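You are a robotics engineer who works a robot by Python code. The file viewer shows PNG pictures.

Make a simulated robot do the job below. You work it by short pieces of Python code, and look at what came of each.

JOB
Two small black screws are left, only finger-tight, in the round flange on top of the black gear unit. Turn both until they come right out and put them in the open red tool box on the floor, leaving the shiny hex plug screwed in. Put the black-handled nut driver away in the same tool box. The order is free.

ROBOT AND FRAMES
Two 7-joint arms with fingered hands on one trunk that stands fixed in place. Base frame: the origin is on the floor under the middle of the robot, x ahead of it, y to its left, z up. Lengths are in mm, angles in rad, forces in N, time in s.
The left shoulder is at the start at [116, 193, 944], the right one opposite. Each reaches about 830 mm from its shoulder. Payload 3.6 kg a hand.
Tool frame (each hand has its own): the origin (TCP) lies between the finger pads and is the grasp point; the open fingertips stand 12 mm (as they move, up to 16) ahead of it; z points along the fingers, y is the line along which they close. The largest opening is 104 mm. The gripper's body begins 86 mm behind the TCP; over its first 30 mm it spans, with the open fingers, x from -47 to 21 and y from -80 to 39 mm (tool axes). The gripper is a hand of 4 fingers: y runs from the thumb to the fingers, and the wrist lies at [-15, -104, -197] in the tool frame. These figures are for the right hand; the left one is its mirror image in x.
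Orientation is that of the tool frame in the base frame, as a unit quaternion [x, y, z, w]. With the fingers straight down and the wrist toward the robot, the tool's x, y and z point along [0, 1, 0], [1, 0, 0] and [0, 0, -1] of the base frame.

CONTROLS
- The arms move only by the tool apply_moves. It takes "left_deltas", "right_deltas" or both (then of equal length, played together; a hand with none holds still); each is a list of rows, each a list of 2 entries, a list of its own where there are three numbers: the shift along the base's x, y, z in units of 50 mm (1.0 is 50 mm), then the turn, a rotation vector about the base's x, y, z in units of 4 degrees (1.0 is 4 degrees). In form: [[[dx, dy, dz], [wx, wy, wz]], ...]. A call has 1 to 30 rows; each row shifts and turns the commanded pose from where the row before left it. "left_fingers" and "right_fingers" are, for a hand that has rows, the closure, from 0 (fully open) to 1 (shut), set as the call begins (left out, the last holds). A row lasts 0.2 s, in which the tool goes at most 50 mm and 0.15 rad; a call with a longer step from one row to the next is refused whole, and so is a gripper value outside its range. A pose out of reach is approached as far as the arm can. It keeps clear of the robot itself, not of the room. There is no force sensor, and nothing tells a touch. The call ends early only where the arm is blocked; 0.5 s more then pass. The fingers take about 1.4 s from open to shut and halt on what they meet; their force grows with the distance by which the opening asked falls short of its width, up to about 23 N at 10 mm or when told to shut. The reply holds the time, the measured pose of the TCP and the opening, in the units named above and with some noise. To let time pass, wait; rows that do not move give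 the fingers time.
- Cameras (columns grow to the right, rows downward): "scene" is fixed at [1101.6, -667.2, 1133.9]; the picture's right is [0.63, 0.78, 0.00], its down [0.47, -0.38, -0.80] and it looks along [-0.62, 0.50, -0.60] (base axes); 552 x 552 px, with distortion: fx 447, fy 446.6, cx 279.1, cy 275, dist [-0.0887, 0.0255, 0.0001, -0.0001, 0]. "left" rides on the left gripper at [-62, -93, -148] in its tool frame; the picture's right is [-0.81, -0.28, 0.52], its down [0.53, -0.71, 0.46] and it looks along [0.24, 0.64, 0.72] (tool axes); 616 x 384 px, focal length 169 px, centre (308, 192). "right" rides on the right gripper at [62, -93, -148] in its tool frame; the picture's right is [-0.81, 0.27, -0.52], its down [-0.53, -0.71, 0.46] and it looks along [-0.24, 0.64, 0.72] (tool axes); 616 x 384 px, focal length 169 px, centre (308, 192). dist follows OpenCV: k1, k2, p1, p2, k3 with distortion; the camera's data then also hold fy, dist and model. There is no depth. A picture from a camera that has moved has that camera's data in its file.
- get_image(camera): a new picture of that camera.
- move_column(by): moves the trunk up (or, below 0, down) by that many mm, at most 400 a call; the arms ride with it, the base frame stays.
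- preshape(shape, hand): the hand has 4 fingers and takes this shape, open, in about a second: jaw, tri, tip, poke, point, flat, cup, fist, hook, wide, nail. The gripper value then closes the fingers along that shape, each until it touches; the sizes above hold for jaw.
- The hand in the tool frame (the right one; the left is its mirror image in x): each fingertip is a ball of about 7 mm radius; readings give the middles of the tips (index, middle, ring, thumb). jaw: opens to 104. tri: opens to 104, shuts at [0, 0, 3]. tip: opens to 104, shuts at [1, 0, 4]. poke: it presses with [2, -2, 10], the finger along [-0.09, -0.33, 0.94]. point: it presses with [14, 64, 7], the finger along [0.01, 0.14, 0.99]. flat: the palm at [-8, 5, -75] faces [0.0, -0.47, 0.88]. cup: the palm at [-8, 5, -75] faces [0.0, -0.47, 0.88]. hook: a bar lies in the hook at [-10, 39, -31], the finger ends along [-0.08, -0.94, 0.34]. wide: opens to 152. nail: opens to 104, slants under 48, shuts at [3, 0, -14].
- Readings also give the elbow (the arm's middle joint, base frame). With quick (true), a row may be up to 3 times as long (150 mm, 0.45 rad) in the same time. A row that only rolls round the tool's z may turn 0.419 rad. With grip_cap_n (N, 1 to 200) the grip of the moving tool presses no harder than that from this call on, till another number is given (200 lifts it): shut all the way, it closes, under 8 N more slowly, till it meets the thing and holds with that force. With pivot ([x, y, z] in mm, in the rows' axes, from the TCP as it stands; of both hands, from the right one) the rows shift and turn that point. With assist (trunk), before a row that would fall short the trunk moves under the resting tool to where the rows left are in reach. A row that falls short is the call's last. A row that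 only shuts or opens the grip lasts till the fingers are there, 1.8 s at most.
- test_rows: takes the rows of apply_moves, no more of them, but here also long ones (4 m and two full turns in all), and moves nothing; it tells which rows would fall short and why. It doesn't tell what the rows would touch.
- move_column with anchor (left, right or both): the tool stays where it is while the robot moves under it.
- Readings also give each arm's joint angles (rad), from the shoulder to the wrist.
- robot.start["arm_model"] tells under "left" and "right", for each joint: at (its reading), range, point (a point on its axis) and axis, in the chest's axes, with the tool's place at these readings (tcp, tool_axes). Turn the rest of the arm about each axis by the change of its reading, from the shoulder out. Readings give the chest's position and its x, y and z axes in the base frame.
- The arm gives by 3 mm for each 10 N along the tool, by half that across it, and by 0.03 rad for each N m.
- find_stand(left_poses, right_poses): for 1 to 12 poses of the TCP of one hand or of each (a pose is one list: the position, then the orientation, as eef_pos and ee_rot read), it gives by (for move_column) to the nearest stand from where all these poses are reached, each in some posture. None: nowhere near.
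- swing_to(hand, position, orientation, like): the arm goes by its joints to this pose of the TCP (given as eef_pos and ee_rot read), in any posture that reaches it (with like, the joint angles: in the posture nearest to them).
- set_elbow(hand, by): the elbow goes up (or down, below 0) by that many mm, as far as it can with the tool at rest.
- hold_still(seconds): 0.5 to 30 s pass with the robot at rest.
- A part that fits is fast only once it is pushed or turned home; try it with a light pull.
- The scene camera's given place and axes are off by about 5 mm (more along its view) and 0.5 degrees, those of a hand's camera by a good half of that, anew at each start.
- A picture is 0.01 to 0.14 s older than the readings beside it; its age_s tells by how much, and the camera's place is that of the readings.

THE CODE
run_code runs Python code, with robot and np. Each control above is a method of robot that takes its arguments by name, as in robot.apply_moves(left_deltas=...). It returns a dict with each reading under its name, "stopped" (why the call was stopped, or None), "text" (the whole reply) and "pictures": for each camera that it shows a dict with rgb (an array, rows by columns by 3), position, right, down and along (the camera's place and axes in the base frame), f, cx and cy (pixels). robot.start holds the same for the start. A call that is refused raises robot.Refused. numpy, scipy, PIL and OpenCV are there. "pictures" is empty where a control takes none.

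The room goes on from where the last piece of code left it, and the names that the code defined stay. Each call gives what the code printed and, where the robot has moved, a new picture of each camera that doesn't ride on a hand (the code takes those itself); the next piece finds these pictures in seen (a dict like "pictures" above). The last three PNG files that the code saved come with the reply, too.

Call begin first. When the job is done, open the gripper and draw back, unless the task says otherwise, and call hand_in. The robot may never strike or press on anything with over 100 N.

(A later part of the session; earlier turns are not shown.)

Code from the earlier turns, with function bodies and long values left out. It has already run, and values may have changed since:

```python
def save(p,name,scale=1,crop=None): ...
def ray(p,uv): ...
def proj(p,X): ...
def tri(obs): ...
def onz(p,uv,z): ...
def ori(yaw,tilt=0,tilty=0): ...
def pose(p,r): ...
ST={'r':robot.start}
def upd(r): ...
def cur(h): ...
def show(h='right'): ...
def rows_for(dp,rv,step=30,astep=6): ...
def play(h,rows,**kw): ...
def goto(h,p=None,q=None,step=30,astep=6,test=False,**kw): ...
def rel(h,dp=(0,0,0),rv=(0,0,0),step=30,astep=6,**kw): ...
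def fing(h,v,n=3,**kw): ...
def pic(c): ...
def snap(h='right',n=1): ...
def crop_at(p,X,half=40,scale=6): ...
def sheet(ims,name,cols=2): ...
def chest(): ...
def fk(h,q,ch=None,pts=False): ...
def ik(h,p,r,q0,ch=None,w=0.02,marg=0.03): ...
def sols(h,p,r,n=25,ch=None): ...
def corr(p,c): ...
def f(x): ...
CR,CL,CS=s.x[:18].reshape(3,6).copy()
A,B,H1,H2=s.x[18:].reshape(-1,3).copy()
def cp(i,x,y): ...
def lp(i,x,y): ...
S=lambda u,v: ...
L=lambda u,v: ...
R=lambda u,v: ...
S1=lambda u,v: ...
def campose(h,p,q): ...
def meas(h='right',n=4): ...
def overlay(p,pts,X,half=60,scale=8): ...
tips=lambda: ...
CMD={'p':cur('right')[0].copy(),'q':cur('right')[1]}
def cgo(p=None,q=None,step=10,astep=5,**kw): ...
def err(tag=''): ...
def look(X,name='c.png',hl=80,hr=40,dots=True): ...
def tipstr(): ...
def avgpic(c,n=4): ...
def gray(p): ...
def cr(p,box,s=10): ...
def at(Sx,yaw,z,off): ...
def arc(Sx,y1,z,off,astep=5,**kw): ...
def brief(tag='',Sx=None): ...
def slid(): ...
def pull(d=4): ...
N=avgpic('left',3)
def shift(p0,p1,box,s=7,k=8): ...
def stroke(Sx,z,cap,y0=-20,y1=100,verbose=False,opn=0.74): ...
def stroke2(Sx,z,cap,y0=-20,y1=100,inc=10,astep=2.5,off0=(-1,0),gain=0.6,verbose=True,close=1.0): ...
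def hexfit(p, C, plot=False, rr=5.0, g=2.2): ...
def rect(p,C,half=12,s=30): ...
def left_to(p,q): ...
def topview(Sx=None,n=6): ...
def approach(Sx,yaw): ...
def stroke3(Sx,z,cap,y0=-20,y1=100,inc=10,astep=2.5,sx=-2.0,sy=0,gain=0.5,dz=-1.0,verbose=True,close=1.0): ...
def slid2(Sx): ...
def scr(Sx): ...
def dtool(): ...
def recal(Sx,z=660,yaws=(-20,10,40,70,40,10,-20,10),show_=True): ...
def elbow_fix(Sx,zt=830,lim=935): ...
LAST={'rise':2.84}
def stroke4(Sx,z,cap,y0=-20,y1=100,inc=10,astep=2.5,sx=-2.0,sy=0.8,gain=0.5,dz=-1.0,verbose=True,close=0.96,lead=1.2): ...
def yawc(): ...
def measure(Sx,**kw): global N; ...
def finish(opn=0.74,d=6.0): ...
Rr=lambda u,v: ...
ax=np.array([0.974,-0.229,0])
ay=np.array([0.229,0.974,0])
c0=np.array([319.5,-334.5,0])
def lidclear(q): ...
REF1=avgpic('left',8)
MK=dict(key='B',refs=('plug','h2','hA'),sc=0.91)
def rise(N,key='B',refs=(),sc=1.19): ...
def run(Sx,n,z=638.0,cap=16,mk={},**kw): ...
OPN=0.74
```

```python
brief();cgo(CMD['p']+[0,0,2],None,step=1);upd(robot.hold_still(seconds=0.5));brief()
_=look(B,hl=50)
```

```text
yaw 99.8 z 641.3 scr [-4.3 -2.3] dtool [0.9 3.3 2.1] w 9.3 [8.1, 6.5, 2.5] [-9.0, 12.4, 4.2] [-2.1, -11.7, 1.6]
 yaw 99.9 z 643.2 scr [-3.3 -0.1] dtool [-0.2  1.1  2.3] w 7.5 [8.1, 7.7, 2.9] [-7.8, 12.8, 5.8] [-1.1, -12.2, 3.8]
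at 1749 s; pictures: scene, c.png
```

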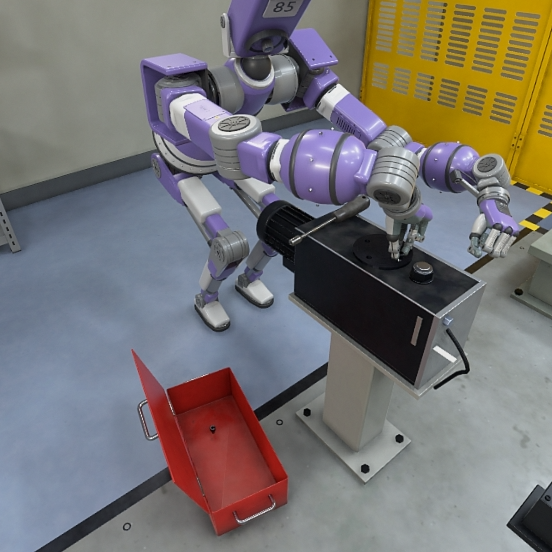

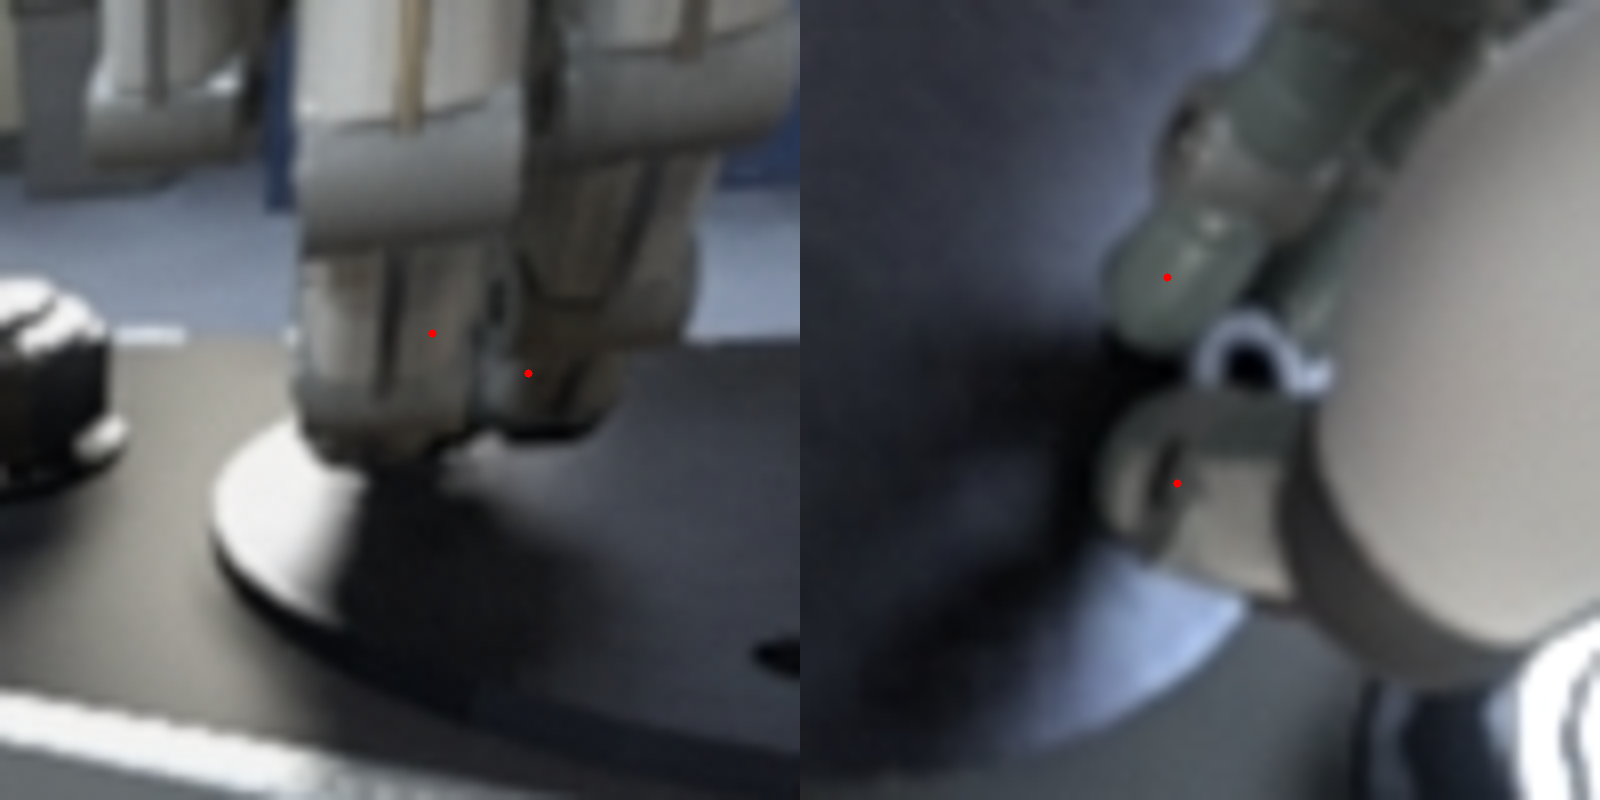

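```python
cgo(CMD['p']-[0,0,4],None,step=2);fing('right',OPN,4)
m=measure(B,**MK);print(m);LAST['rise']=m[0]
def finish(opn=0.74,d=6.0):
    z0=cur('right')[0][2];x0=np.linalg.norm(dtool()[:2])
    cgo(CMD['p']+[0,0,d],None,step=2);upd(robot.hold_still(seconds=0.5))
    dz=cur('right')[0][2]-z0;w=ST['r']['right_grip_width'];print('   pull dz',round(dz,1),'w',w,'lat',round(x0,1))
    if dz>(3.3 if LAST['rise']>7.5 else 4.5): return 'free'
    cgo(CMD['p']-[0,0,d-1],None,step=2);fing('right',opn,4);return 'ok'
run(B,8,z=637.3,mk=MK,verbose=False,inc=15,y0=-20,y1=100,sy=1.0,sx=-2.3)
```

```text
offs [-0.4  0.4 -0.3] (4.47, 0.98)
elbow, recal [0.6 0.1 0.6]
closed yaw -19.8 z 637.7 scr [-1.6  2.1] dtool [-1.2 -2.3  1.1] w 12.6 [8.2, 11.0, 2.0] [-9.2, 10.4, 2.7] [0.1, -11.2, 1.6]
    [(-1.8, 2.4), (-1.6, 2.3), (-2.0, 2.2), (-2.6, -0.3), (-2.4, -0.1), (-3.6, -0.1), (-3.2, -0.1), (-0.9, -0.8)]
('ok', 120) lat [-2.   0.2 -1.1]
   pull dz -0.4 w 12.5 lat 2.0
   offs [-0.6 -0.9 -0.6] rise (4.93, 0.98)
closed yaw -19.5 z 638.2 scr [-2.8  1.2] dtool [-0.  -0.5  1. ] w 13.8 [9.1, 11.0, 3.0] [-9.7, 11.1, 1.7] [0.0, -10.5, 1.4]
    [(-3.0, 2.4), (-2.7, 2.7), (-2.2, 1.8), (-0.2, -5.9)]
('slid', 60) lat [-2.8  1.3 -1.5]
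   offs [-0.6 -0.  -0.2] rise (5.09, 0.97)
closed yaw -19.8 z 640.6 scr [-1.8  1.4] dtool [-0.5 -0.4 -1.2] w 11.3 [8.2, 11.3, 3.5] [-8.8, 9.6, 3.6] [-0.5, -12.1, 2.6]
    [(-1.3, 2.2), (-2.5, 2.0), (-1.9, 0.9), (-2.1, 0.3), (-1.8, 0.3), (-1.8, 0.3), (-2.2, -0.1), (-1.8, 0.5)]
('ok', 120) lat [-2.5  2.  -1.7]
   pull dz 0.9 w 8.7 lat 3.2
   offs [-0.6 -0.9 -0.2] rise (5.34, 0.98)
closed yaw -19.9 z 639.8 scr [-3.4  1.6] dtool [ 1.3  0.2 -0.2] w 8.7 [8.0, 10.3, 3.4] [-9.1, 10.8, 4.5] [-0.7, -12.1, 3.9]
    [(-3.6, 2.0), (-3.0, 3.0), (-2.9, 1.1), (-2.8, 2.4), (-1.3, 1.3), (-1.1, -0.1), (-1.3, -1.0), (-2.6, 0.0)]
('ok', 120) lat [-1.   1.3 -1.4]
   pull dz 0.3 w 9.3 lat 1.6
   offs [ 0.4  0.3 -0.4] rise (5.83, 0.98)
closed yaw -20.0 z 639.3 scr [-3.2  1.8] dtool [ 0.8 -0.8  0.8] w 9.9 [9.5, 10.3, 2.8] [-9.7, 10.6, 3.2] [1.0, -12.3, 3.5]
    [(-2.2, 2.0), (-3.5, 2.2), (-2.8, 2.2), (-2.2, 0.8), (-2.5, 0.8), (-1.2, 0.2), (-0.6, -0.6), (-0.5, -0.6)]
('ok', 120) lat [-3.6  2.  -2.3]
   pull dz 0.1 w 8.8 lat 4.1
   offs [ 0.   0.4 -0.5] rise (6.13, 0.98)
closed yaw -19.7 z 639.5 scr [-1.6  1.4] dtool [-0.1 -1.4  0.9] w 13.8 [7.5, 10.5, 2.9] [-9.0, 10.3, 1.7] [0.1, -12.7, 2.0]
    [(-2.7, 1.5), (-1.8, -0.6), (0.1, -0.2), (0.1, 0.4), (-0.8, 0.4), (-0.3, -0.5), (0.1, -0.5), (0.6, -0.5)]
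('slid', 120) lat [-4.8 -0.2 -0. ]
   offs [ 0.3 -0.5 -0.8] rise (6.47, 0.98)
closed yaw -19.7 z 641.3 scr [-1.   1.1] dtool [-1.  -0.7 -0.5] w 8.6 [9.3, 10.1, 4.4] [-9.2, 9.4, 3.1] [-0.4, -13.2, 3.4]
    [(-3.2, 0.5), (-2.6, 2.2), (-2.4, 1.1), (-2.2, 1.1), (-2.0, 0.5), (-1.5, 0.5), (-1.6, -1.1), (-1.7, -2.3)]
('ok', 120) lat [-2.1  1.2 -1.3]
   pull dz 1.6 w 8.4 lat 2.4
   offs [-0.6 -0.7  0.6] rise (6.96, 0.97)
closed yaw -20.0 z 641.1 scr [-2.9  1.2] dtool [ 0.6 -0.1  0.2] w 10.3 [9.0, 9.8, 2.9] [-9.4, 10.2, 2.0] [0.4, -12.0, 2.9]
    [(-3.7, 2.8), (-2.6, 3.7), (-3.2, 2.1), (-2.1, 1.6), (-2.2, -0.4), (-1.4, 0.0), (-1.2, -1.2), (-3.1, -0.6)]
('ok', 120) lat [-0.2  1.6  1.4]
   pull dz 3.7 w 10.9 lat 1.6
   offs [ 0.2  0.8 -1. ] rise (7.26, 0.98)
at 1981 s; pictures: scene, c.png
```

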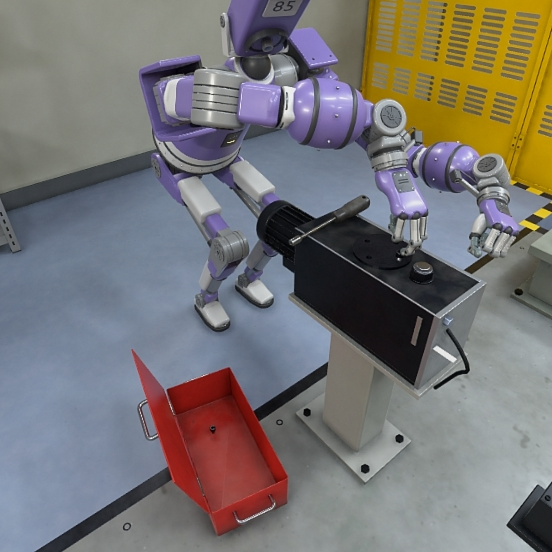

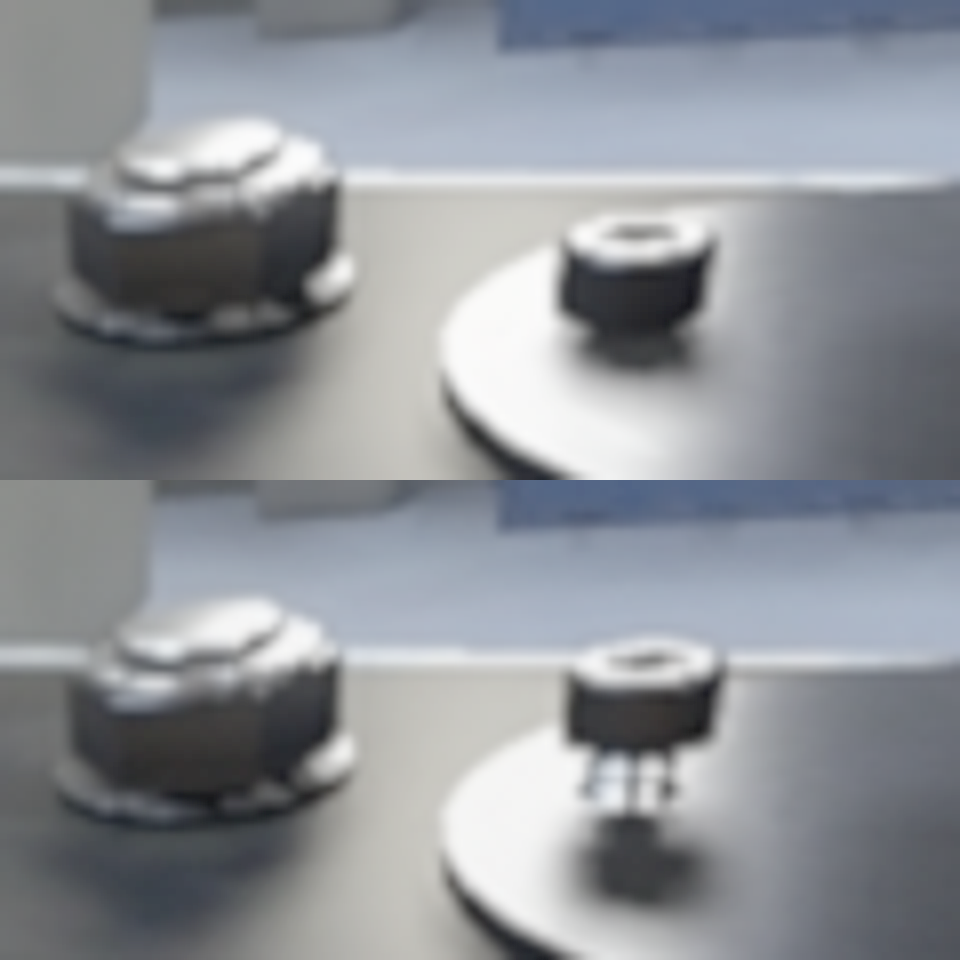

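```python
def run(Sx,n,z=638.0,cap=16,mk={},**kw):
    res=None
    for i in range(n):
        elbow_fix(Sx,zt=810,lim=905)
        zz=z+max(0,LAST['rise']-3.0)
        s_=stroke4(Sx,zz,cap,**kw);print(s_,'lat',dtool().round(1))
        if s_[0]!='ok' and LAST['rise']>8.7: look(Sx,hl=50);return
        if s_[0]!='ok' and np.linalg.norm(dtool()[:2])>2.6: fing('right',OPN,4);res='ok'
        else: res=finish(OPN)
        if res=='free': print('FREE?');break
        m=measure(Sx,**mk);print('rise',m)
        if m[1]<0.75 or abs(m[0]-LAST['rise'])>1: print('odd');break
        LAST['rise']=m[0]
    if res=='free': look(Sx,hl=50)
    else: sheet([cr(p,(375,130,495,190),8) for p in (REF1,N)],'c.png',1)
run(B,8,z=637.0,mk=MK,verbose=False,inc=15,y0=-20,y1=100,sy=1.0,sx=-2.3)
```

```text
elbow, recal [-0.1  0.1  0. ]
closed yaw -20.0 z 642.3 scr [-2.2  2.9] dtool [-0.1 -1.9 -1. ] w 12.2 [9.0, 9.9, 3.1] [-9.9, 11.4, 2.4] [0.0, -11.7, 2.3]
    [(-2.0, 2.1), (-1.9, 2.1), (-1.8, 0.3), (-2.2, -0.8), (-1.3, -1.0), (-1.4, -1.0), (-1.4, -0.4), (-1.2, -0.9)]
('ok', 120) lat [-3.   0.3 -1.4]
   pull dz 0.8 w 11.0 lat 3.0
   offs [-0.1 -0.9  0. ] rise (7.67, 0.98)
closed yaw -20.2 z 641.3 scr [-1.9  1. ] dtool [-0.4  0.   0.4] w 10.4 [9.1, 10.8, 4.1] [-8.7, 11.4, 3.1] [-0.5, -12.4, 2.0]
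    [(-3.4, 1.4), (-2.7, 1.4), (-3.2, 0.3), (-2.9, 0.6), (-2.5, 0.6), (-1.5, 0.6), (-2.1, -1.9), (-1.6, -1.9)]
('ok', 120) lat [-0.8  1.3 -1.3]
   pull dz 0.0 w 10.5 lat 1.5
   offs [ 0.2 -0.4 -0.9] rise (8.13, 0.98)
closed yaw -20.0 z 642.0 scr [-3.3  2.4] dtool [ 1.  -1.4  0.1] w 9.4 [9.6, 9.3, 4.5] [-9.5, 10.3, 3.8] [0.1, -12.2, 1.7]
    [(-2.6, 1.8), (-1.9, 2.0), (-2.2, 0.8), (-5.4, 0.0)]
('slid', 60) lat [1.9 0.4 0.2]
   pull dz 2.5 w 7.7 lat 1.9
   offs [-0.8  0.1  0.4] rise (8.29, 0.97)
closed yaw -20.4 z 640.7 scr [-2.4  2.2] dtool [ 0.  -1.2  1.6] w 13.2 [8.8, 10.6, 1.5] [-9.1, 11.1, 3.1] [-0.3, -11.0, 1.8]
    [(-2.5, 2.4), (-1.4, 2.8), (-1.5, -0.4), (-4.6, -1.0), (-3.0, -1.1), (-1.3, -0.5), (-0.9, -0.5), (-1.8, -0.5)]
('ok', 120) lat [-2.2  1.7  0.9]
   pull dz 1.9 w 11.6 lat 2.8
   offs [ 0.6 -0.3 -0.6] rise (8.71, 0.98)
closed yaw -20.2 z 642.5 scr [-2.6  1.4] dtool [ 0.2 -0.3  0.2] w 11.2 [8.3, 9.8, 3.0] [-10.0, 10.1, 2.8] [1.3, -10.9, 1.7]
    [(-2.3, 1.9), (-1.8, 2.3), (-2.0, 1.3), (-2.6, 1.3), (-2.8, -0.1), (-2.1, -0.3), (-1.8, -0.3), (-1.7, -0.3)]
('ok', 120) lat [-2.1 -0.1 -0.9]
   pull dz 0.9 w 9.9 lat 2.1
   offs [-0.3  0.7 -0.2] rise (9.24, 0.97)
closed yaw -20.2 z 643.4 scr [-1.9  1.4] dtool [-0.4 -0.3 -0.2] w 7.8 [9.4, 9.2, 2.7] [-7.6, 10.3, 3.7] [-0.2, -13.4, 3.6]
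    [(-2.6, 1.9), (-2.7, 2.9), (0.5, 0.0), (-2.3, 0.6), (-0.3, -0.3), (-0.8, 0.2), (-0.6, 1.6), (-1.0, 1.6)]
('ok', 120) lat [-3.2  0.2 -0.2]
   pull dz 1.7 w 6.9 lat 3.2
   offs [ 0.4 -0.7 -0.2] rise (9.27, 0.97)
closed yaw -20.2 z 643.2 scr [-1.7  1.2] dtool [-0.7 -0.2  0.1] w 9.8 [8.0, 10.7, 4.4] [-8.2, 10.4, 2.8] [-0.1, -11.7, 1.6]
    [(-1.1, 3.5), (0.1, 0.8), (-4.4, -4.5), (-1.7, -1.2), (-0.8, 0.1), (-0.9, -0.2), (-2.5, 2.8), (-4.8, 1.0)]
('ok', 120) lat [ 0.6  0.7 -1.4]
   pull dz 3.0 w 8.5 lat 0.9
   offs [-0.4 -0.6 -0.1] rise (9.39, 0.97)
elbow, recal [-0.2  0.5 -0.5]
closed yaw -20.0 z 641.5 scr [-2.1  0.6] dtool [-0.2  0.4  1.9] w 9.3 [9.6, 10.4, 3.4] [-8.7, 9.9, 2.8] [0.3, -11.2, 1.8]
    [(-3.6, -1.1), (-1.6, 0.2), (-1.7, -0.3), (-1.9, -0.3), (-2.0, -0.7), (-1.7, -1.2), (-1.7, -1.2), (-2.2, -0.2)]
('ok', 120) lat [-2.   1.  -0.2]
   pull dz 5.8 w 7.9 lat 2.2
FREE?
at 2209 s; pictures: scene, c.png
```

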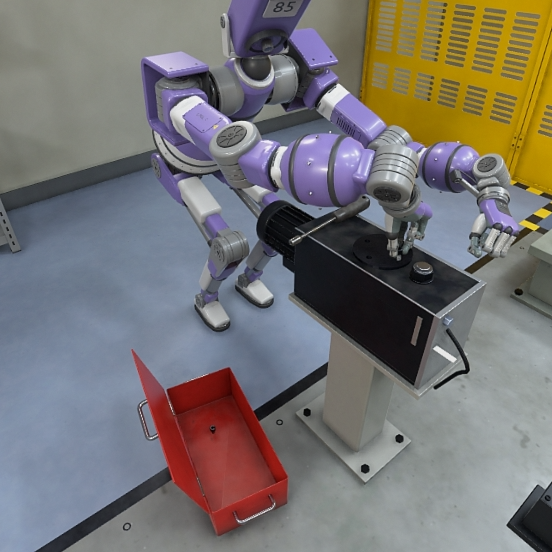

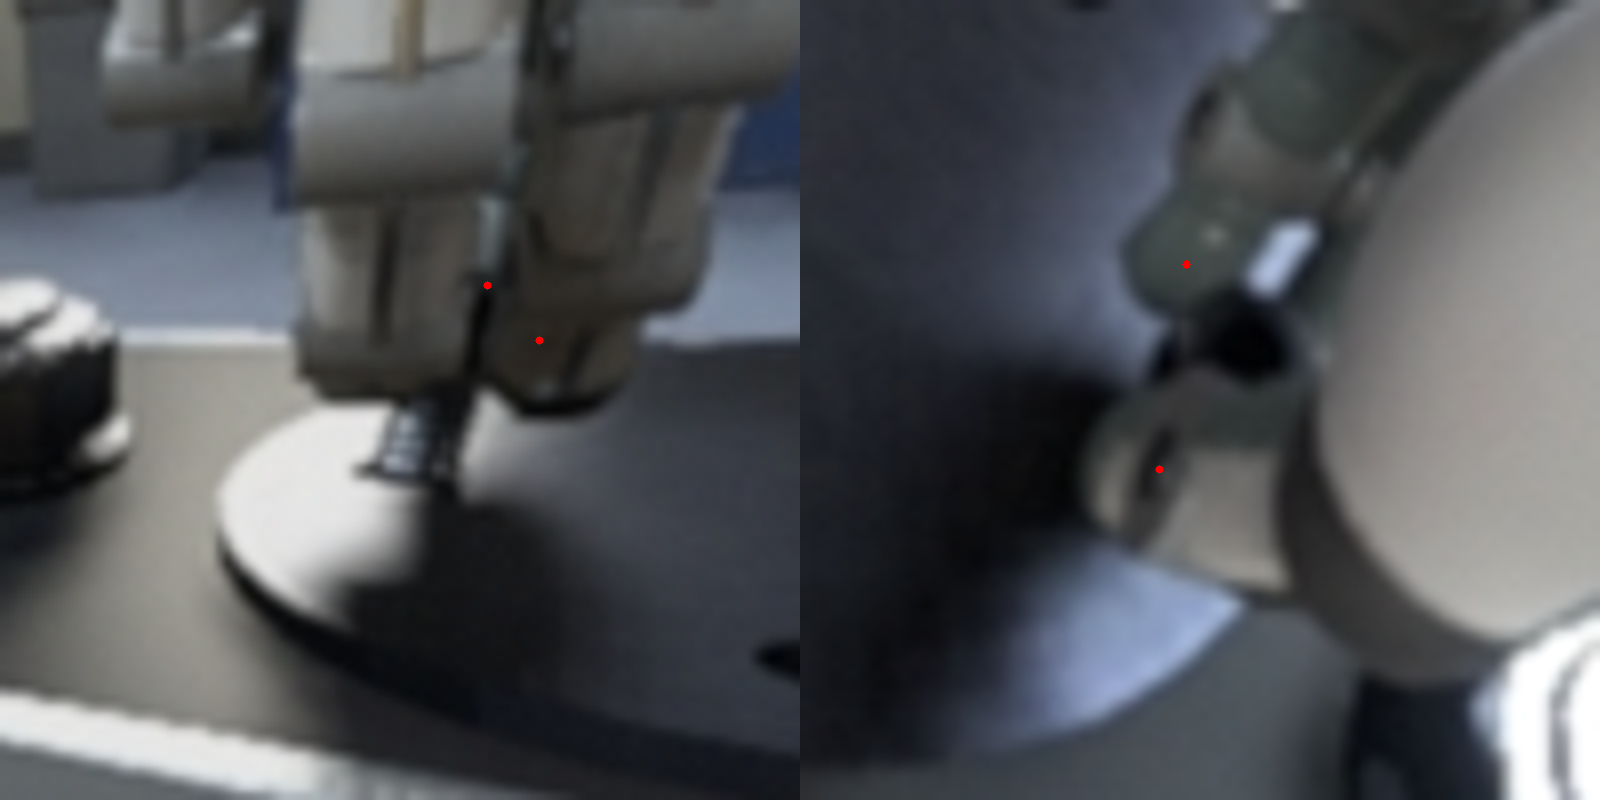

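```python
cgo(CMD['p']+[0,0,8],None,step=1.5);brief()
ims=look(B+[0,0,10],None,hl=50,dots=False)[0]
cgo(CMD['p']+[0,0,22],None,step=3);brief()
cgo(None,ori(20),astep=4);brief()
ims+=look(B+[0,0,25],None,hl=50,dots=False)[0]
sheet([i.resize((700,700)) for i in ims],'c.png')
```

```text
yaw 100.0 z 655.9 scr [-4.6  2.3] dtool [ 0.3 -1.3  0.5] w 9.2 [9.3, 8.9, 3.6] [-8.7, 11.4, 3.8] [-0.2, -11.7, 2.6]
 yaw 100.0 z 677.0 scr [-5.5  2. ] dtool [ 1.2 -0.9  1.4] w 9.4 [8.6, 8.4, 2.4] [-7.7, 10.8, 3.1] [-0.2, -11.7, 2.6]
 yaw 20.2 z 677.8 scr [1.2 3.5] dtool [-1.2  0.8  0.6] w 9.1 [8.6, 8.4, 2.4] [-7.7, 10.8, 3.1] [-0.2, -11.7, 2.6]
at 2218 s; pictures: scene, c.png
```

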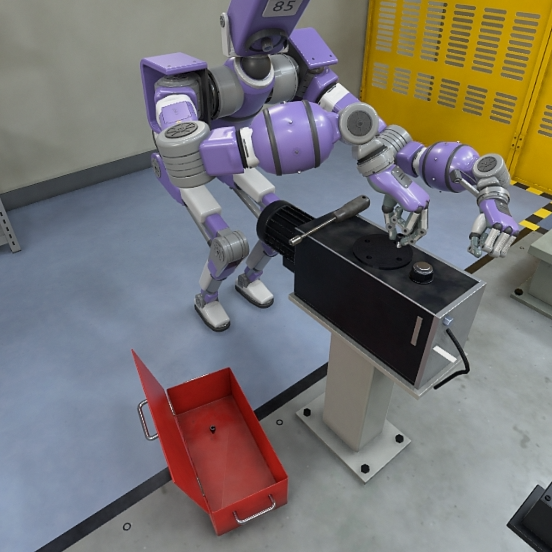

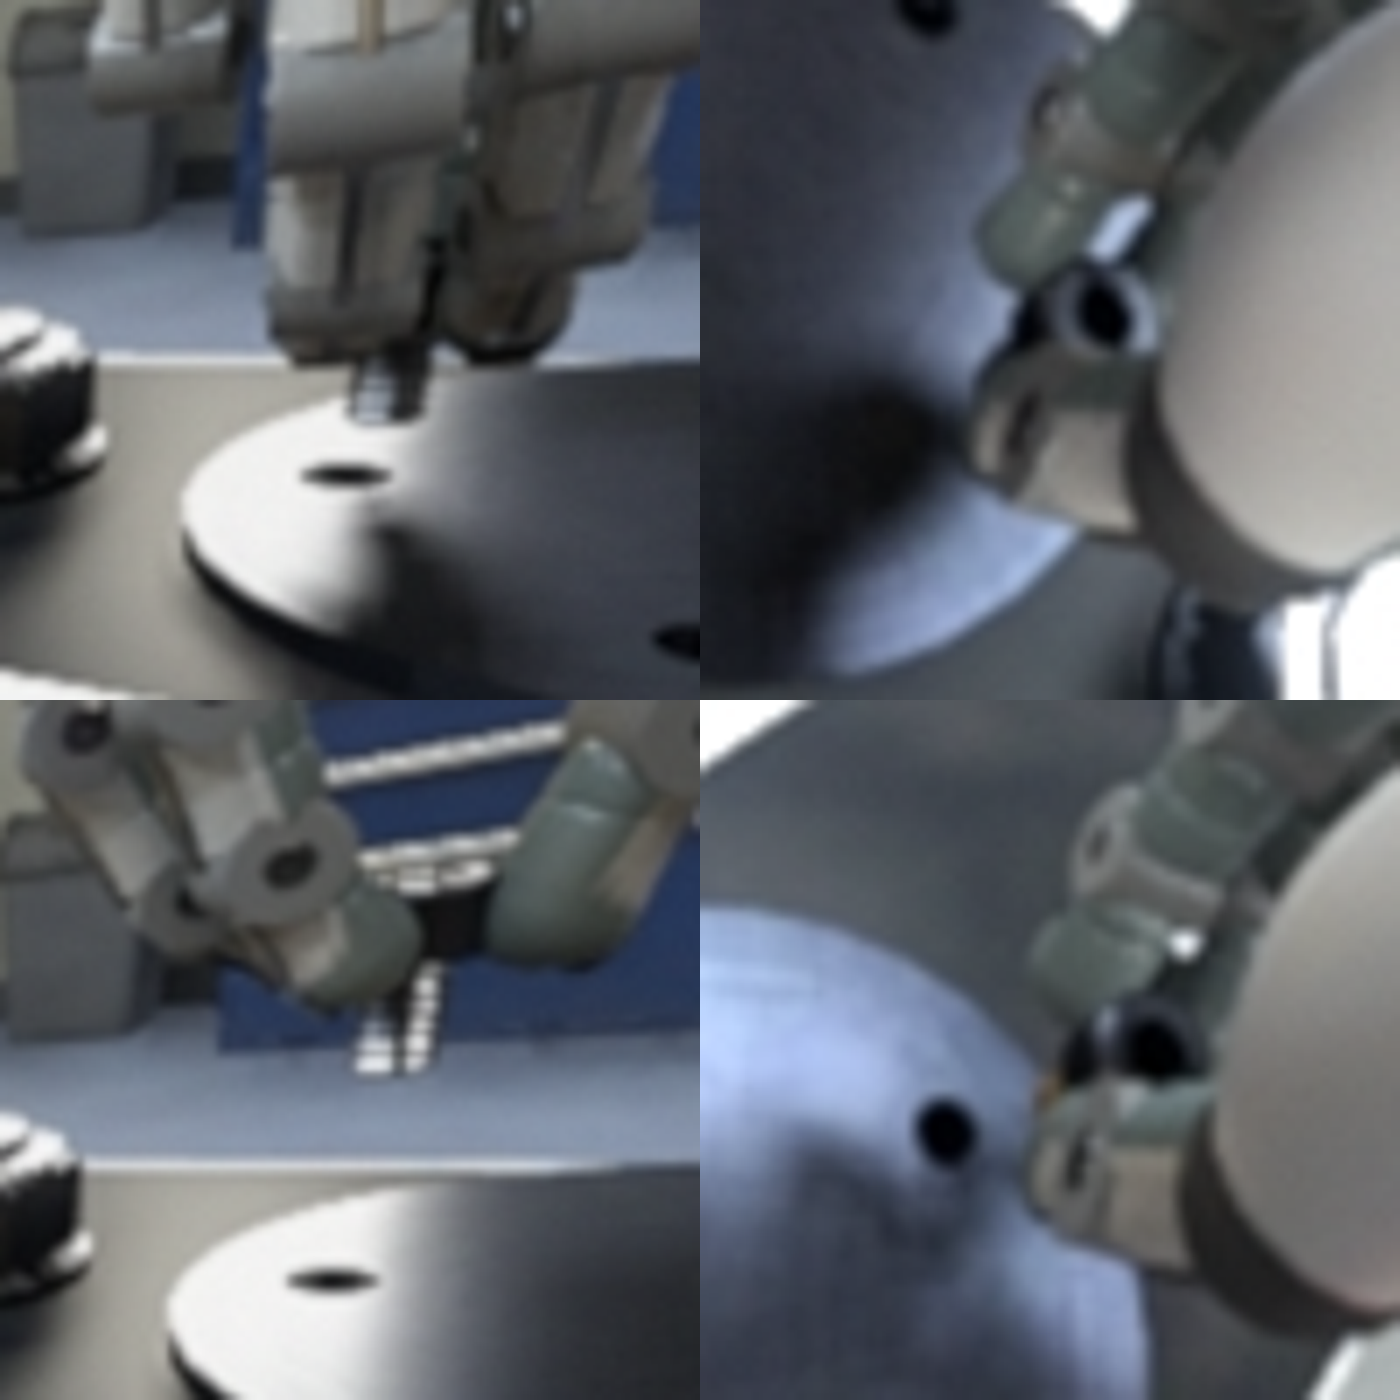

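```python
cgo(CMD['p']+[0,0,45],None,step=10)
goto('left',cur('left')[0]+[0,50,50]);goto('left',[600,280,780],ori(-20));show('left')
cgo([640,-260,715],ori(5),step=15,astep=3);show()
e=ST['r']['right_elbow'][2];upd(robot.set_elbow(hand='right',by=float(720-e)));show();CMD['p'],CMD['q']=cur('right')
cgo([600,-310,660],ori(0),step=15,astep=3)
cgo([520,-350,510],ori(-10),step=15,astep=3);show()
upd(robot.move_column(by=-70));show();CMD['p'],CMD['q']=cur('right')
D2=c0+ax*140+ay*(-12)
cgo(D2+[0,0,300],ori(-13,2),step=15,astep=3)
cgo(D2+[0,0,150],None,step=15,astep=3);show();print(lidclear(np.array(ST['r']['right_joint angles'])),tipstr())
print(goto('right',D2+[0,0,28],None,test=True).split('\n')[0])
q,e,a=ik('right',D2+[0,0,28],ori(-13,2),np.array(ST['r']['right_joint angles']));print(q.round(2),e,lidclear(q))
pr=corr(pic('right'),CR);save(pr,'r.png',2)
```

```text
t 2222.7 left [600.5 280.  778.8] ypr [-20.   -0.1   0.2] w 0.0 j [ 1.9   0.93 -0.39  1.85  1.24 -1.76  0.24] elb [334.2, 433.2, 768.0] trunk [-75.0, 461.0]
t 2226.2 right [ 639.3 -262.   715.2] ypr [ 4.8 -0.2 -0. ] w 8.3 j [ 2.33  1.09 -1.26  1.85  1.22 -1.33  0.68] elb [316.3, -457.8, 835.0] trunk [-75.0, 461.0]
t 2227.8 right [ 639.5 -261.5  714.9] ypr [ 4.8 -0.1  0.1] w 10.0 j [ 1.77  0.78 -0.42  1.85  0.9  -1.75  0.44] elb [349.1, -402.6, 725.8] trunk [-75.0, 461.0]
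t 2232.4 right [ 519.7 -347.2  510.8] ypr [-9.7  0.3 -0.2] w 9.9 j [ 0.66  1.06  0.    2.17  0.64 -1.23  0.73] elb [156.4, -465.4, 676.5] trunk [-75.0, 461.0]
t 2233.8 right [ 520.7 -347.8  440.2] ypr [-9.7  0.2 -0.3] w 9.9 j [ 0.6   0.98  0.08  2.19  0.6  -1.23  0.67] elb [147.4, -453.7, 603.4] trunk [-5.0, 531.0]
t 2238.9 right [ 453.4 -379.1  148.8] ypr [-13.1   1.8   0.4] w 9.2 j [ 0.55  0.58 -0.15  1.37  0.28 -0.46  0.48] elb [115.3, -362.9, 515.5] trunk [-5.0, 531.0]
(125, 83, array([ 116., -362.,  516.]), array([ 352., -374.,  350.])) [8.0, 9.0, 3.5] [-9.5, 10.9, 2.6] [0.0, -12.1, 3.1]
right hand would fall short: row 5 (row 5: the arm is stretched; short by 5.0 mm and 0.0 rad; no clear posture reaches the last pose from here; with assist the robot looks for a place from which the rows are in reach)
[ 1.09  0.35 -0.58  0.19  0.1   0.19  0.75] 3.8840280239856066 (96, 77, array([ 261., -285.,  494.]), array([ 354., -369.,  232.]))
at 2239 s; pictures: scene, r.png
```

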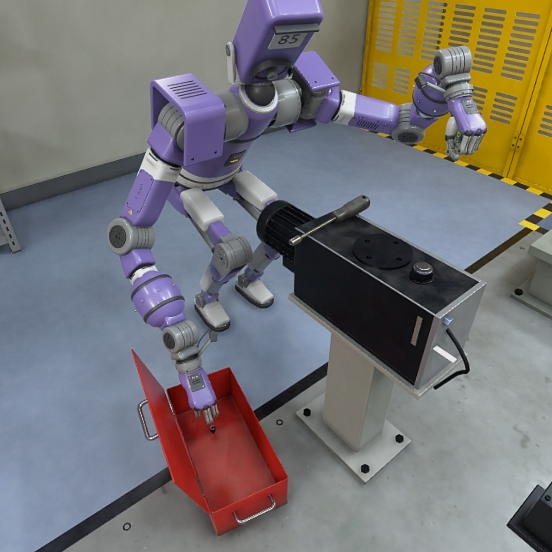

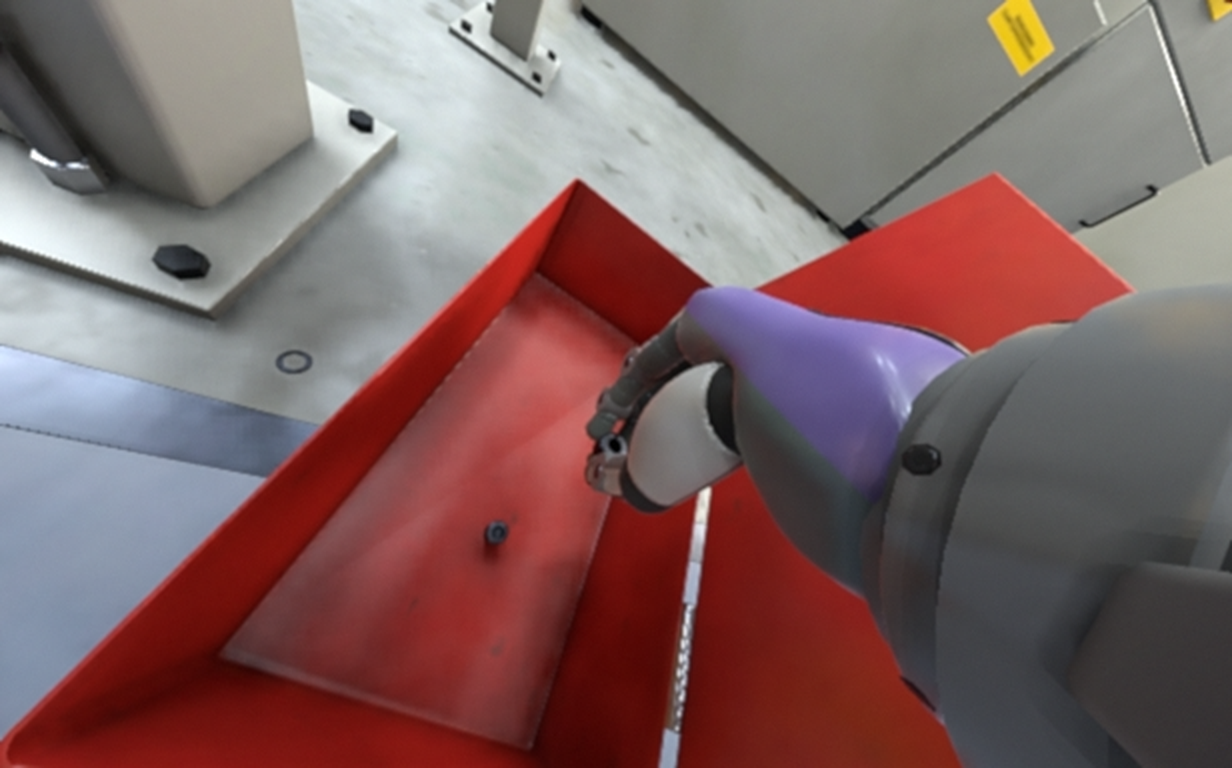

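```python
D2=c0+ax*68+ay*(-14);q2=ori(-13,18)
q,e,a=ik('right',D2+[0,0,28],q2,np.array(ST['r']['right_joint angles']));print(q.round(2),e,lidclear(q))
cgo(D2+[0,0,150],q2,step=12,astep=3);show()
t=goto('right',D2+[0,0,27],None,test=True).split('\n')[0];print(t)
if t.startswith('every'):
    cgo(D2+[0,0,70],None,step=10);show();print(lidclear(np.array(ST['r']['right_joint angles'])))
    save(pic('scene'),'s.png',3,(100,250,340,540));save(pic('right'),'r.png',2)
```

```text
[ 0.85  0.45 -0.41  0.68  0.72 -0.31  0.06] 0.001074863197416434 (97, 73, array([ 193., -320.,  491.]), array([ 342., -370.,  248.]))
t 2240.8 right [ 381.7 -364.3  148.7] ypr [-13.2  17.8  -0. ] w 9.2 j [ 0.49  0.68 -0.21  1.49  0.46 -0.73  0.47] elb [107.5, -382.5, 533.7] trunk [-5.0, 531.0]
every row is in reach
t 2243.0 right [ 382.9 -364.8   71.3] ypr [-13.2  17.8  -0. ] w 9.2 j [ 0.68  0.55 -0.33  1.05  0.52 -0.49  0.31] elb [148.8, -349.8, 501.3] trunk [-5.0, 531.0]
(107, 73, array([ 147., -349.,  504.]), array([ 340., -372.,  290.]))
at 2243 s; pictures: scene, s.png, r.png
```

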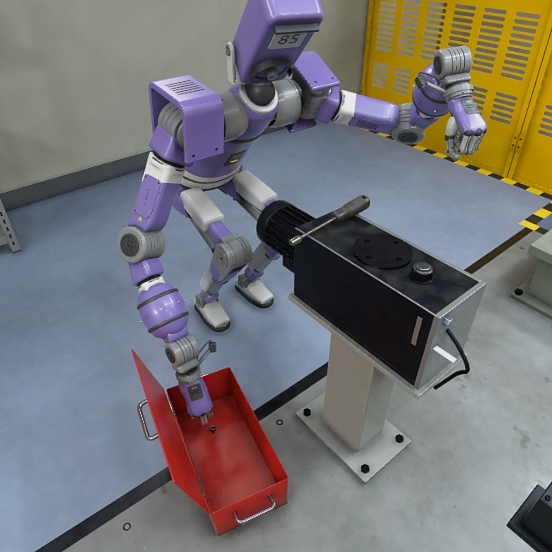

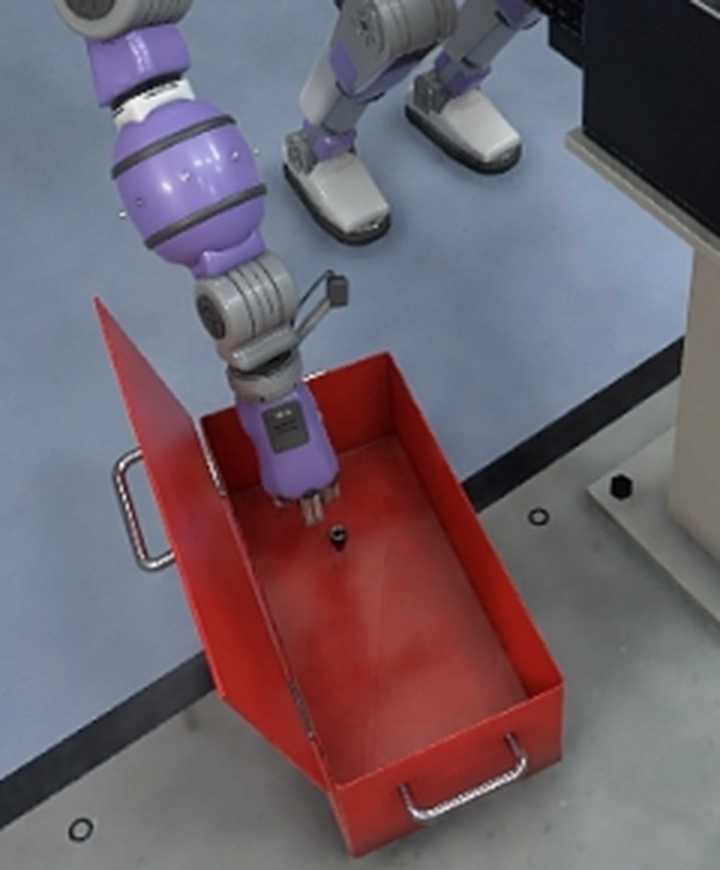

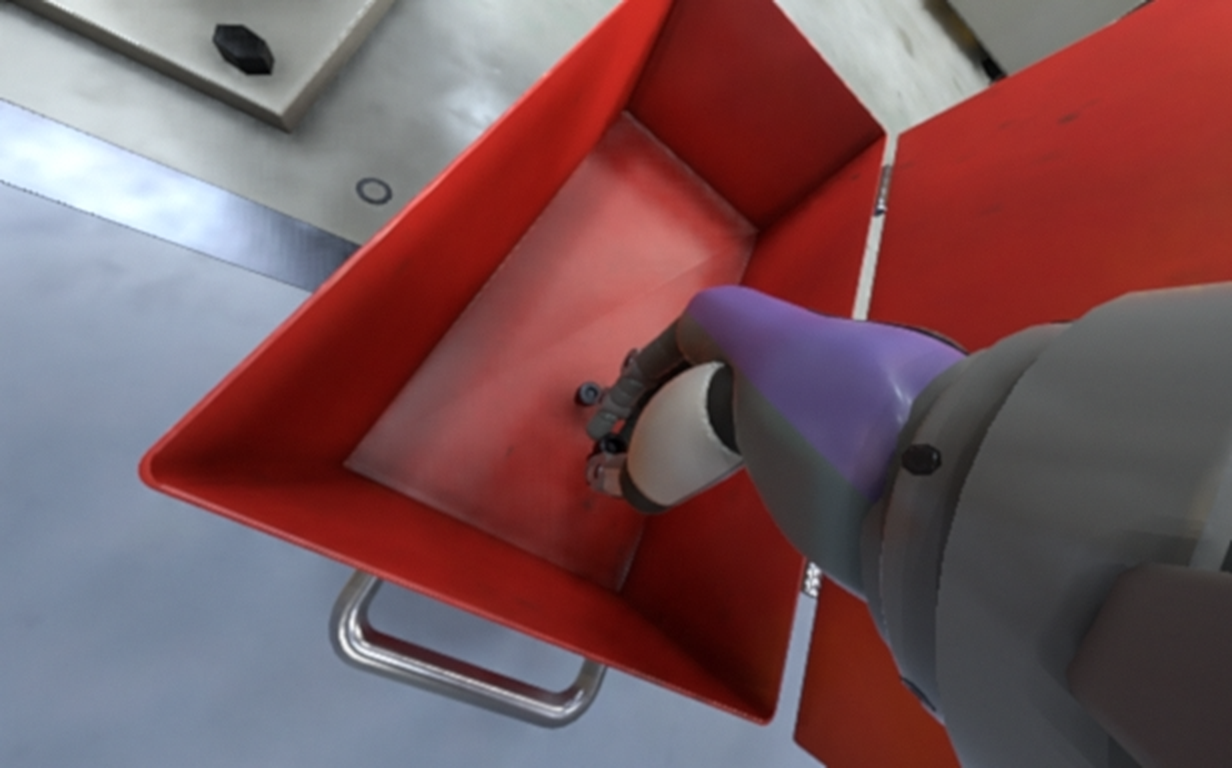

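```python
cgo(D2+[0,0,26],None,step=5);show();print(tipstr())
fing('right',0.78,6);upd(robot.hold_still(seconds=1))
save(pic('right'),'r0.png',2)
cgo(D2+[0,0,160],None,step=10);show()
pr=corr(pic('right'),CR);save(pr,'r.png',2)
```

```text
t 2245.3 right [ 383.2 -365.6   26.8] ypr [-13.2  17.8  -0. ] w 9.3 j [ 0.88  0.47 -0.49  0.63  0.8  -0.27  0.05] elb [196.2, -318.1, 493.8] trunk [-5.0, 531.0]
[8.0, 9.0, 3.5] [-9.5, 10.9, 2.6] [0.0, -12.1, 3.1]
t 2252.4 right [ 381.9 -365.1  160.3] ypr [-13.2  17.8  -0. ] w 22.7 j [ 0.46  0.72 -0.21  1.55  0.46 -0.75  0.52] elb [102.4, -391.9, 544.0] trunk [-5.0, 531.0]
at 2252 s; pictures: scene, r0.png, r.png
```

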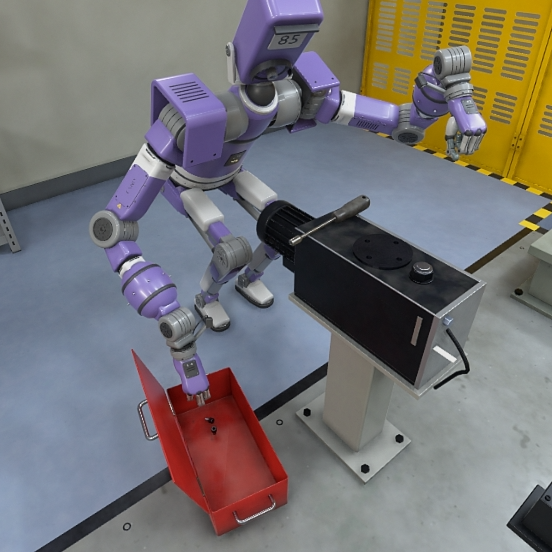

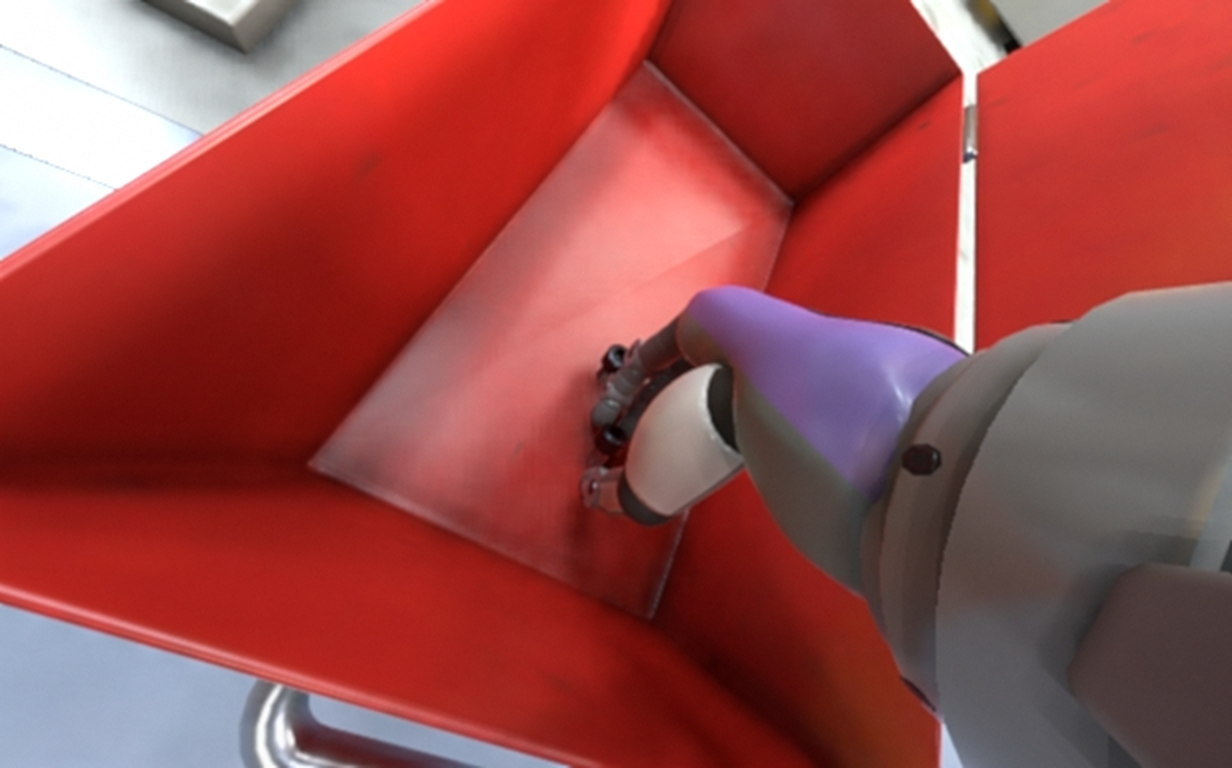

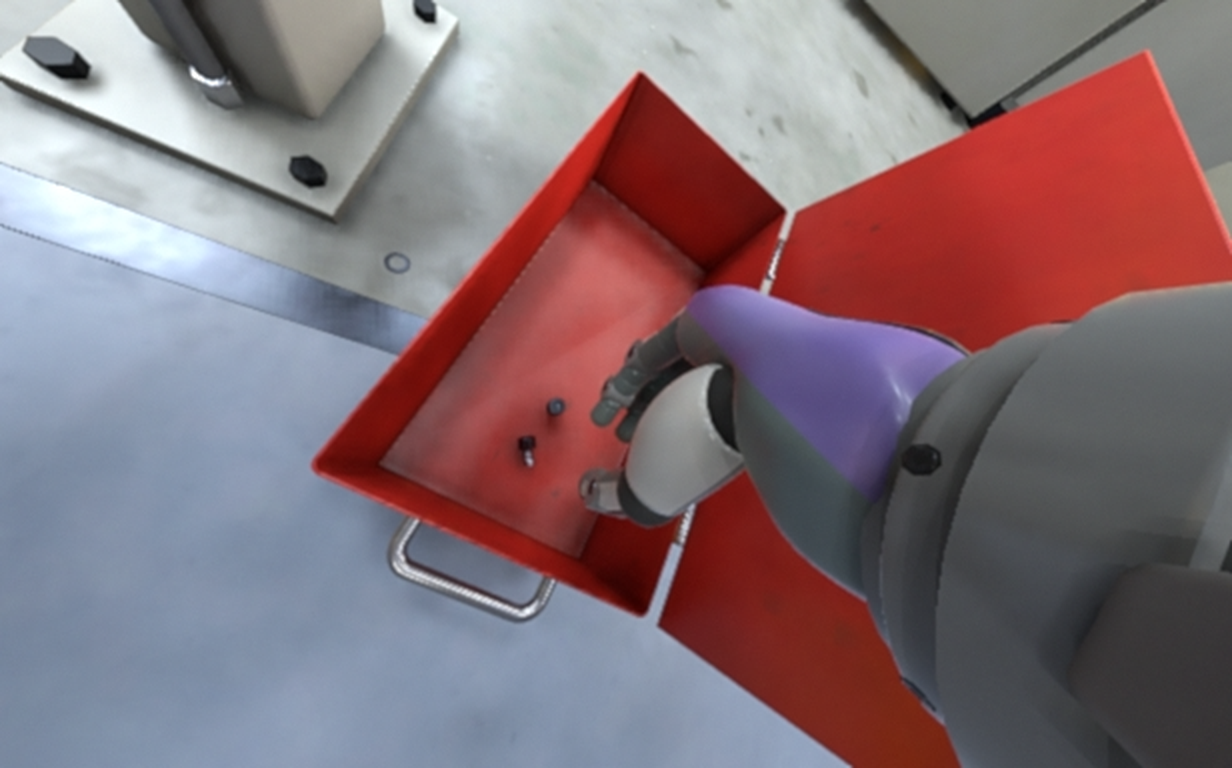

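```python
def boxc(p): d=np.array(p)-c0;return round(d@ax),round(d@ay)
sA=onz(pr,(555/2-.5,406/2-.5),22);sB=onz(pr,(528/2-.5,448/2-.5),10);print(boxc(sA),boxc(sB))
qs=np.array(ST['r']['right_joint angles'])
for d in [70,100,130]:
  for yaw in [55,65,77]:
    for tilt in [15,25]:
        p=c0+ax*d+ay*40+[0,0,20];r=ori(yaw,tilt)
        q=qs.copy()
        for s in np.linspace(0,1,5): q,e,a=ik('right',p+[0,0,200*(1-s)],ori(-13+(yaw+13)*min(1,2*s),tilt),q)
        rows=rows_for(p+[0,0,200]-cur('right')[0],(r*cur('right')[1].inv()).as_rotvec(),40,8)+rows_for(np.array([0,0,-200.]),np.zeros(3),30)
        print(d,yaw,tilt,q.round(2),round(e,1),lidclear(q)[:2],boxc(lidclear(q)[3]),robot.test_rows(right_deltas=rows)['text'].split('\n')[0][:90])
```

```text
(109, -2) (66, -1)
70 55 15 [ 1.12  0.31 -0.33  0.19  1.53 -0.6  -2.06] 2.1 (113, 107) (64, -10) every row is in reach
70 55 25 [ 1.11  0.32 -0.55  0.33  1.2  -0.54 -1.53] 0.0 (147, 126) (80, 24) every row is in reach
70 65 15 [ 1.14  0.31 -0.35  0.19  1.47 -0.66 -2.16] 4.7 (115, 109) (70, -9) right hand would fall short: row 17 (row 17: the arm is stretched; short by 6.0 mm and 0.0
70 65 25 [ 1.14  0.3  -0.56  0.28  1.23 -0.57 -1.74] 0.0 (148, 127) (83, 26) every row is in reach
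70 77 15 [ 1.15  0.31 -0.38  0.19  1.4  -0.71 -2.28] 7.5 (119, 112) (78, -5) right hand would fall short: row 19 (row 19: the arm is stretched; short by 10.0 mm and 0.
70 77 25 [ 1.18  0.28 -0.56  0.2   1.26 -0.6  -1.99] 0.2 (151, 129) (85, 29) every row is in reach
100 55 15 [ 1.16  0.31 -0.28  0.19  1.42 -0.6  -2.01] 11.5 (121, 113) (85, -4) right hand would fall short: row 16 (row 16: the arm is stretched; short by 18.0 mm and 0.
100 55 25 [ 1.21  0.28 -0.48  0.19  1.2  -0.53 -1.64] 9.2 (152, 129) (100, 27) right hand would fall short: row 16 (row 16: the arm is stretched; short by 14.0 mm and 0.
100 65 15 [ 1.18  0.32 -0.47  0.19  1.54 -0.63 -2.11] 14.2 (123, 114) (91, -3) right hand would fall short: row 17 (row 17: the arm is stretched; short by 22.0 mm and 0.
100 65 25 [ 1.21  0.28 -0.51  0.19  1.21 -0.56 -1.79] 9.9 (154, 130) (101, 30) right hand would fall short: row 17 (row 17: the arm is stretched; short by 15.0 mm and 0.
100 77 15 [ 1.2   0.33 -0.53  0.19  1.52 -0.68 -2.24] 17.0 (127, 117) (97, 0) right hand would fall short: row 19 (row 19: the arm is stretched; short by 28.0 mm and 0.
100 77 25 [ 1.22  0.28 -0.54  0.19  1.21 -0.6  -1.97] 10.5 (157, 131) (103, 32) right hand would fall short: row 19 (row 19: the arm is stretched; short by 16.0 mm and 0.
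130 55 15 [ 1.2   0.3  -0.23  0.19  1.32 -0.59 -1.96] 21.8 (128, 119) (103, 1) right hand would fall short: row 15, 16 (row 15: the arm is stretched; short by 8.0 mm and
130 55 25 [ 1.25  0.29 -0.63  0.19  1.31 -0.51 -1.6 ] 20.1 (158, 131) (118, 30) right hand would fall short: row 15, 16 (row 15: the arm is stretched; short by 5.0 mm and
130 65 15 [ 1.21  0.32 -0.42  0.19  1.44 -0.62 -2.07] 24.4 (131, 120) (109, 2) right hand would fall short: row 16, 17 (row 16: the arm is stretched; short by 11.0 mm an
130 65 25 [ 1.25  0.29 -0.66  0.19  1.33 -0.54 -1.76] 20.8 (160, 132) (119, 33) right hand would fall short: row 16, 17 (row 16: the arm is stretched; short by 4.0 mm and
130 77 15 [ 1.23  0.32 -0.44  0.19  1.39 -0.68 -2.2 ] 27.3 (134, 122) (114, 5) right hand would fall short: row 18, 19 (row 18: the arm is stretched; short by 18.0 mm an
130 77 25 [ 1.26  0.29 -0.68  0.19  1.32 -0.58 -1.94] 21.4 (162, 133) (121, 35) right hand would fall short: row 18, 19 (row 18: the arm is stretched; short by 6.0 mm and
at 2252 s; pictures: scene
```

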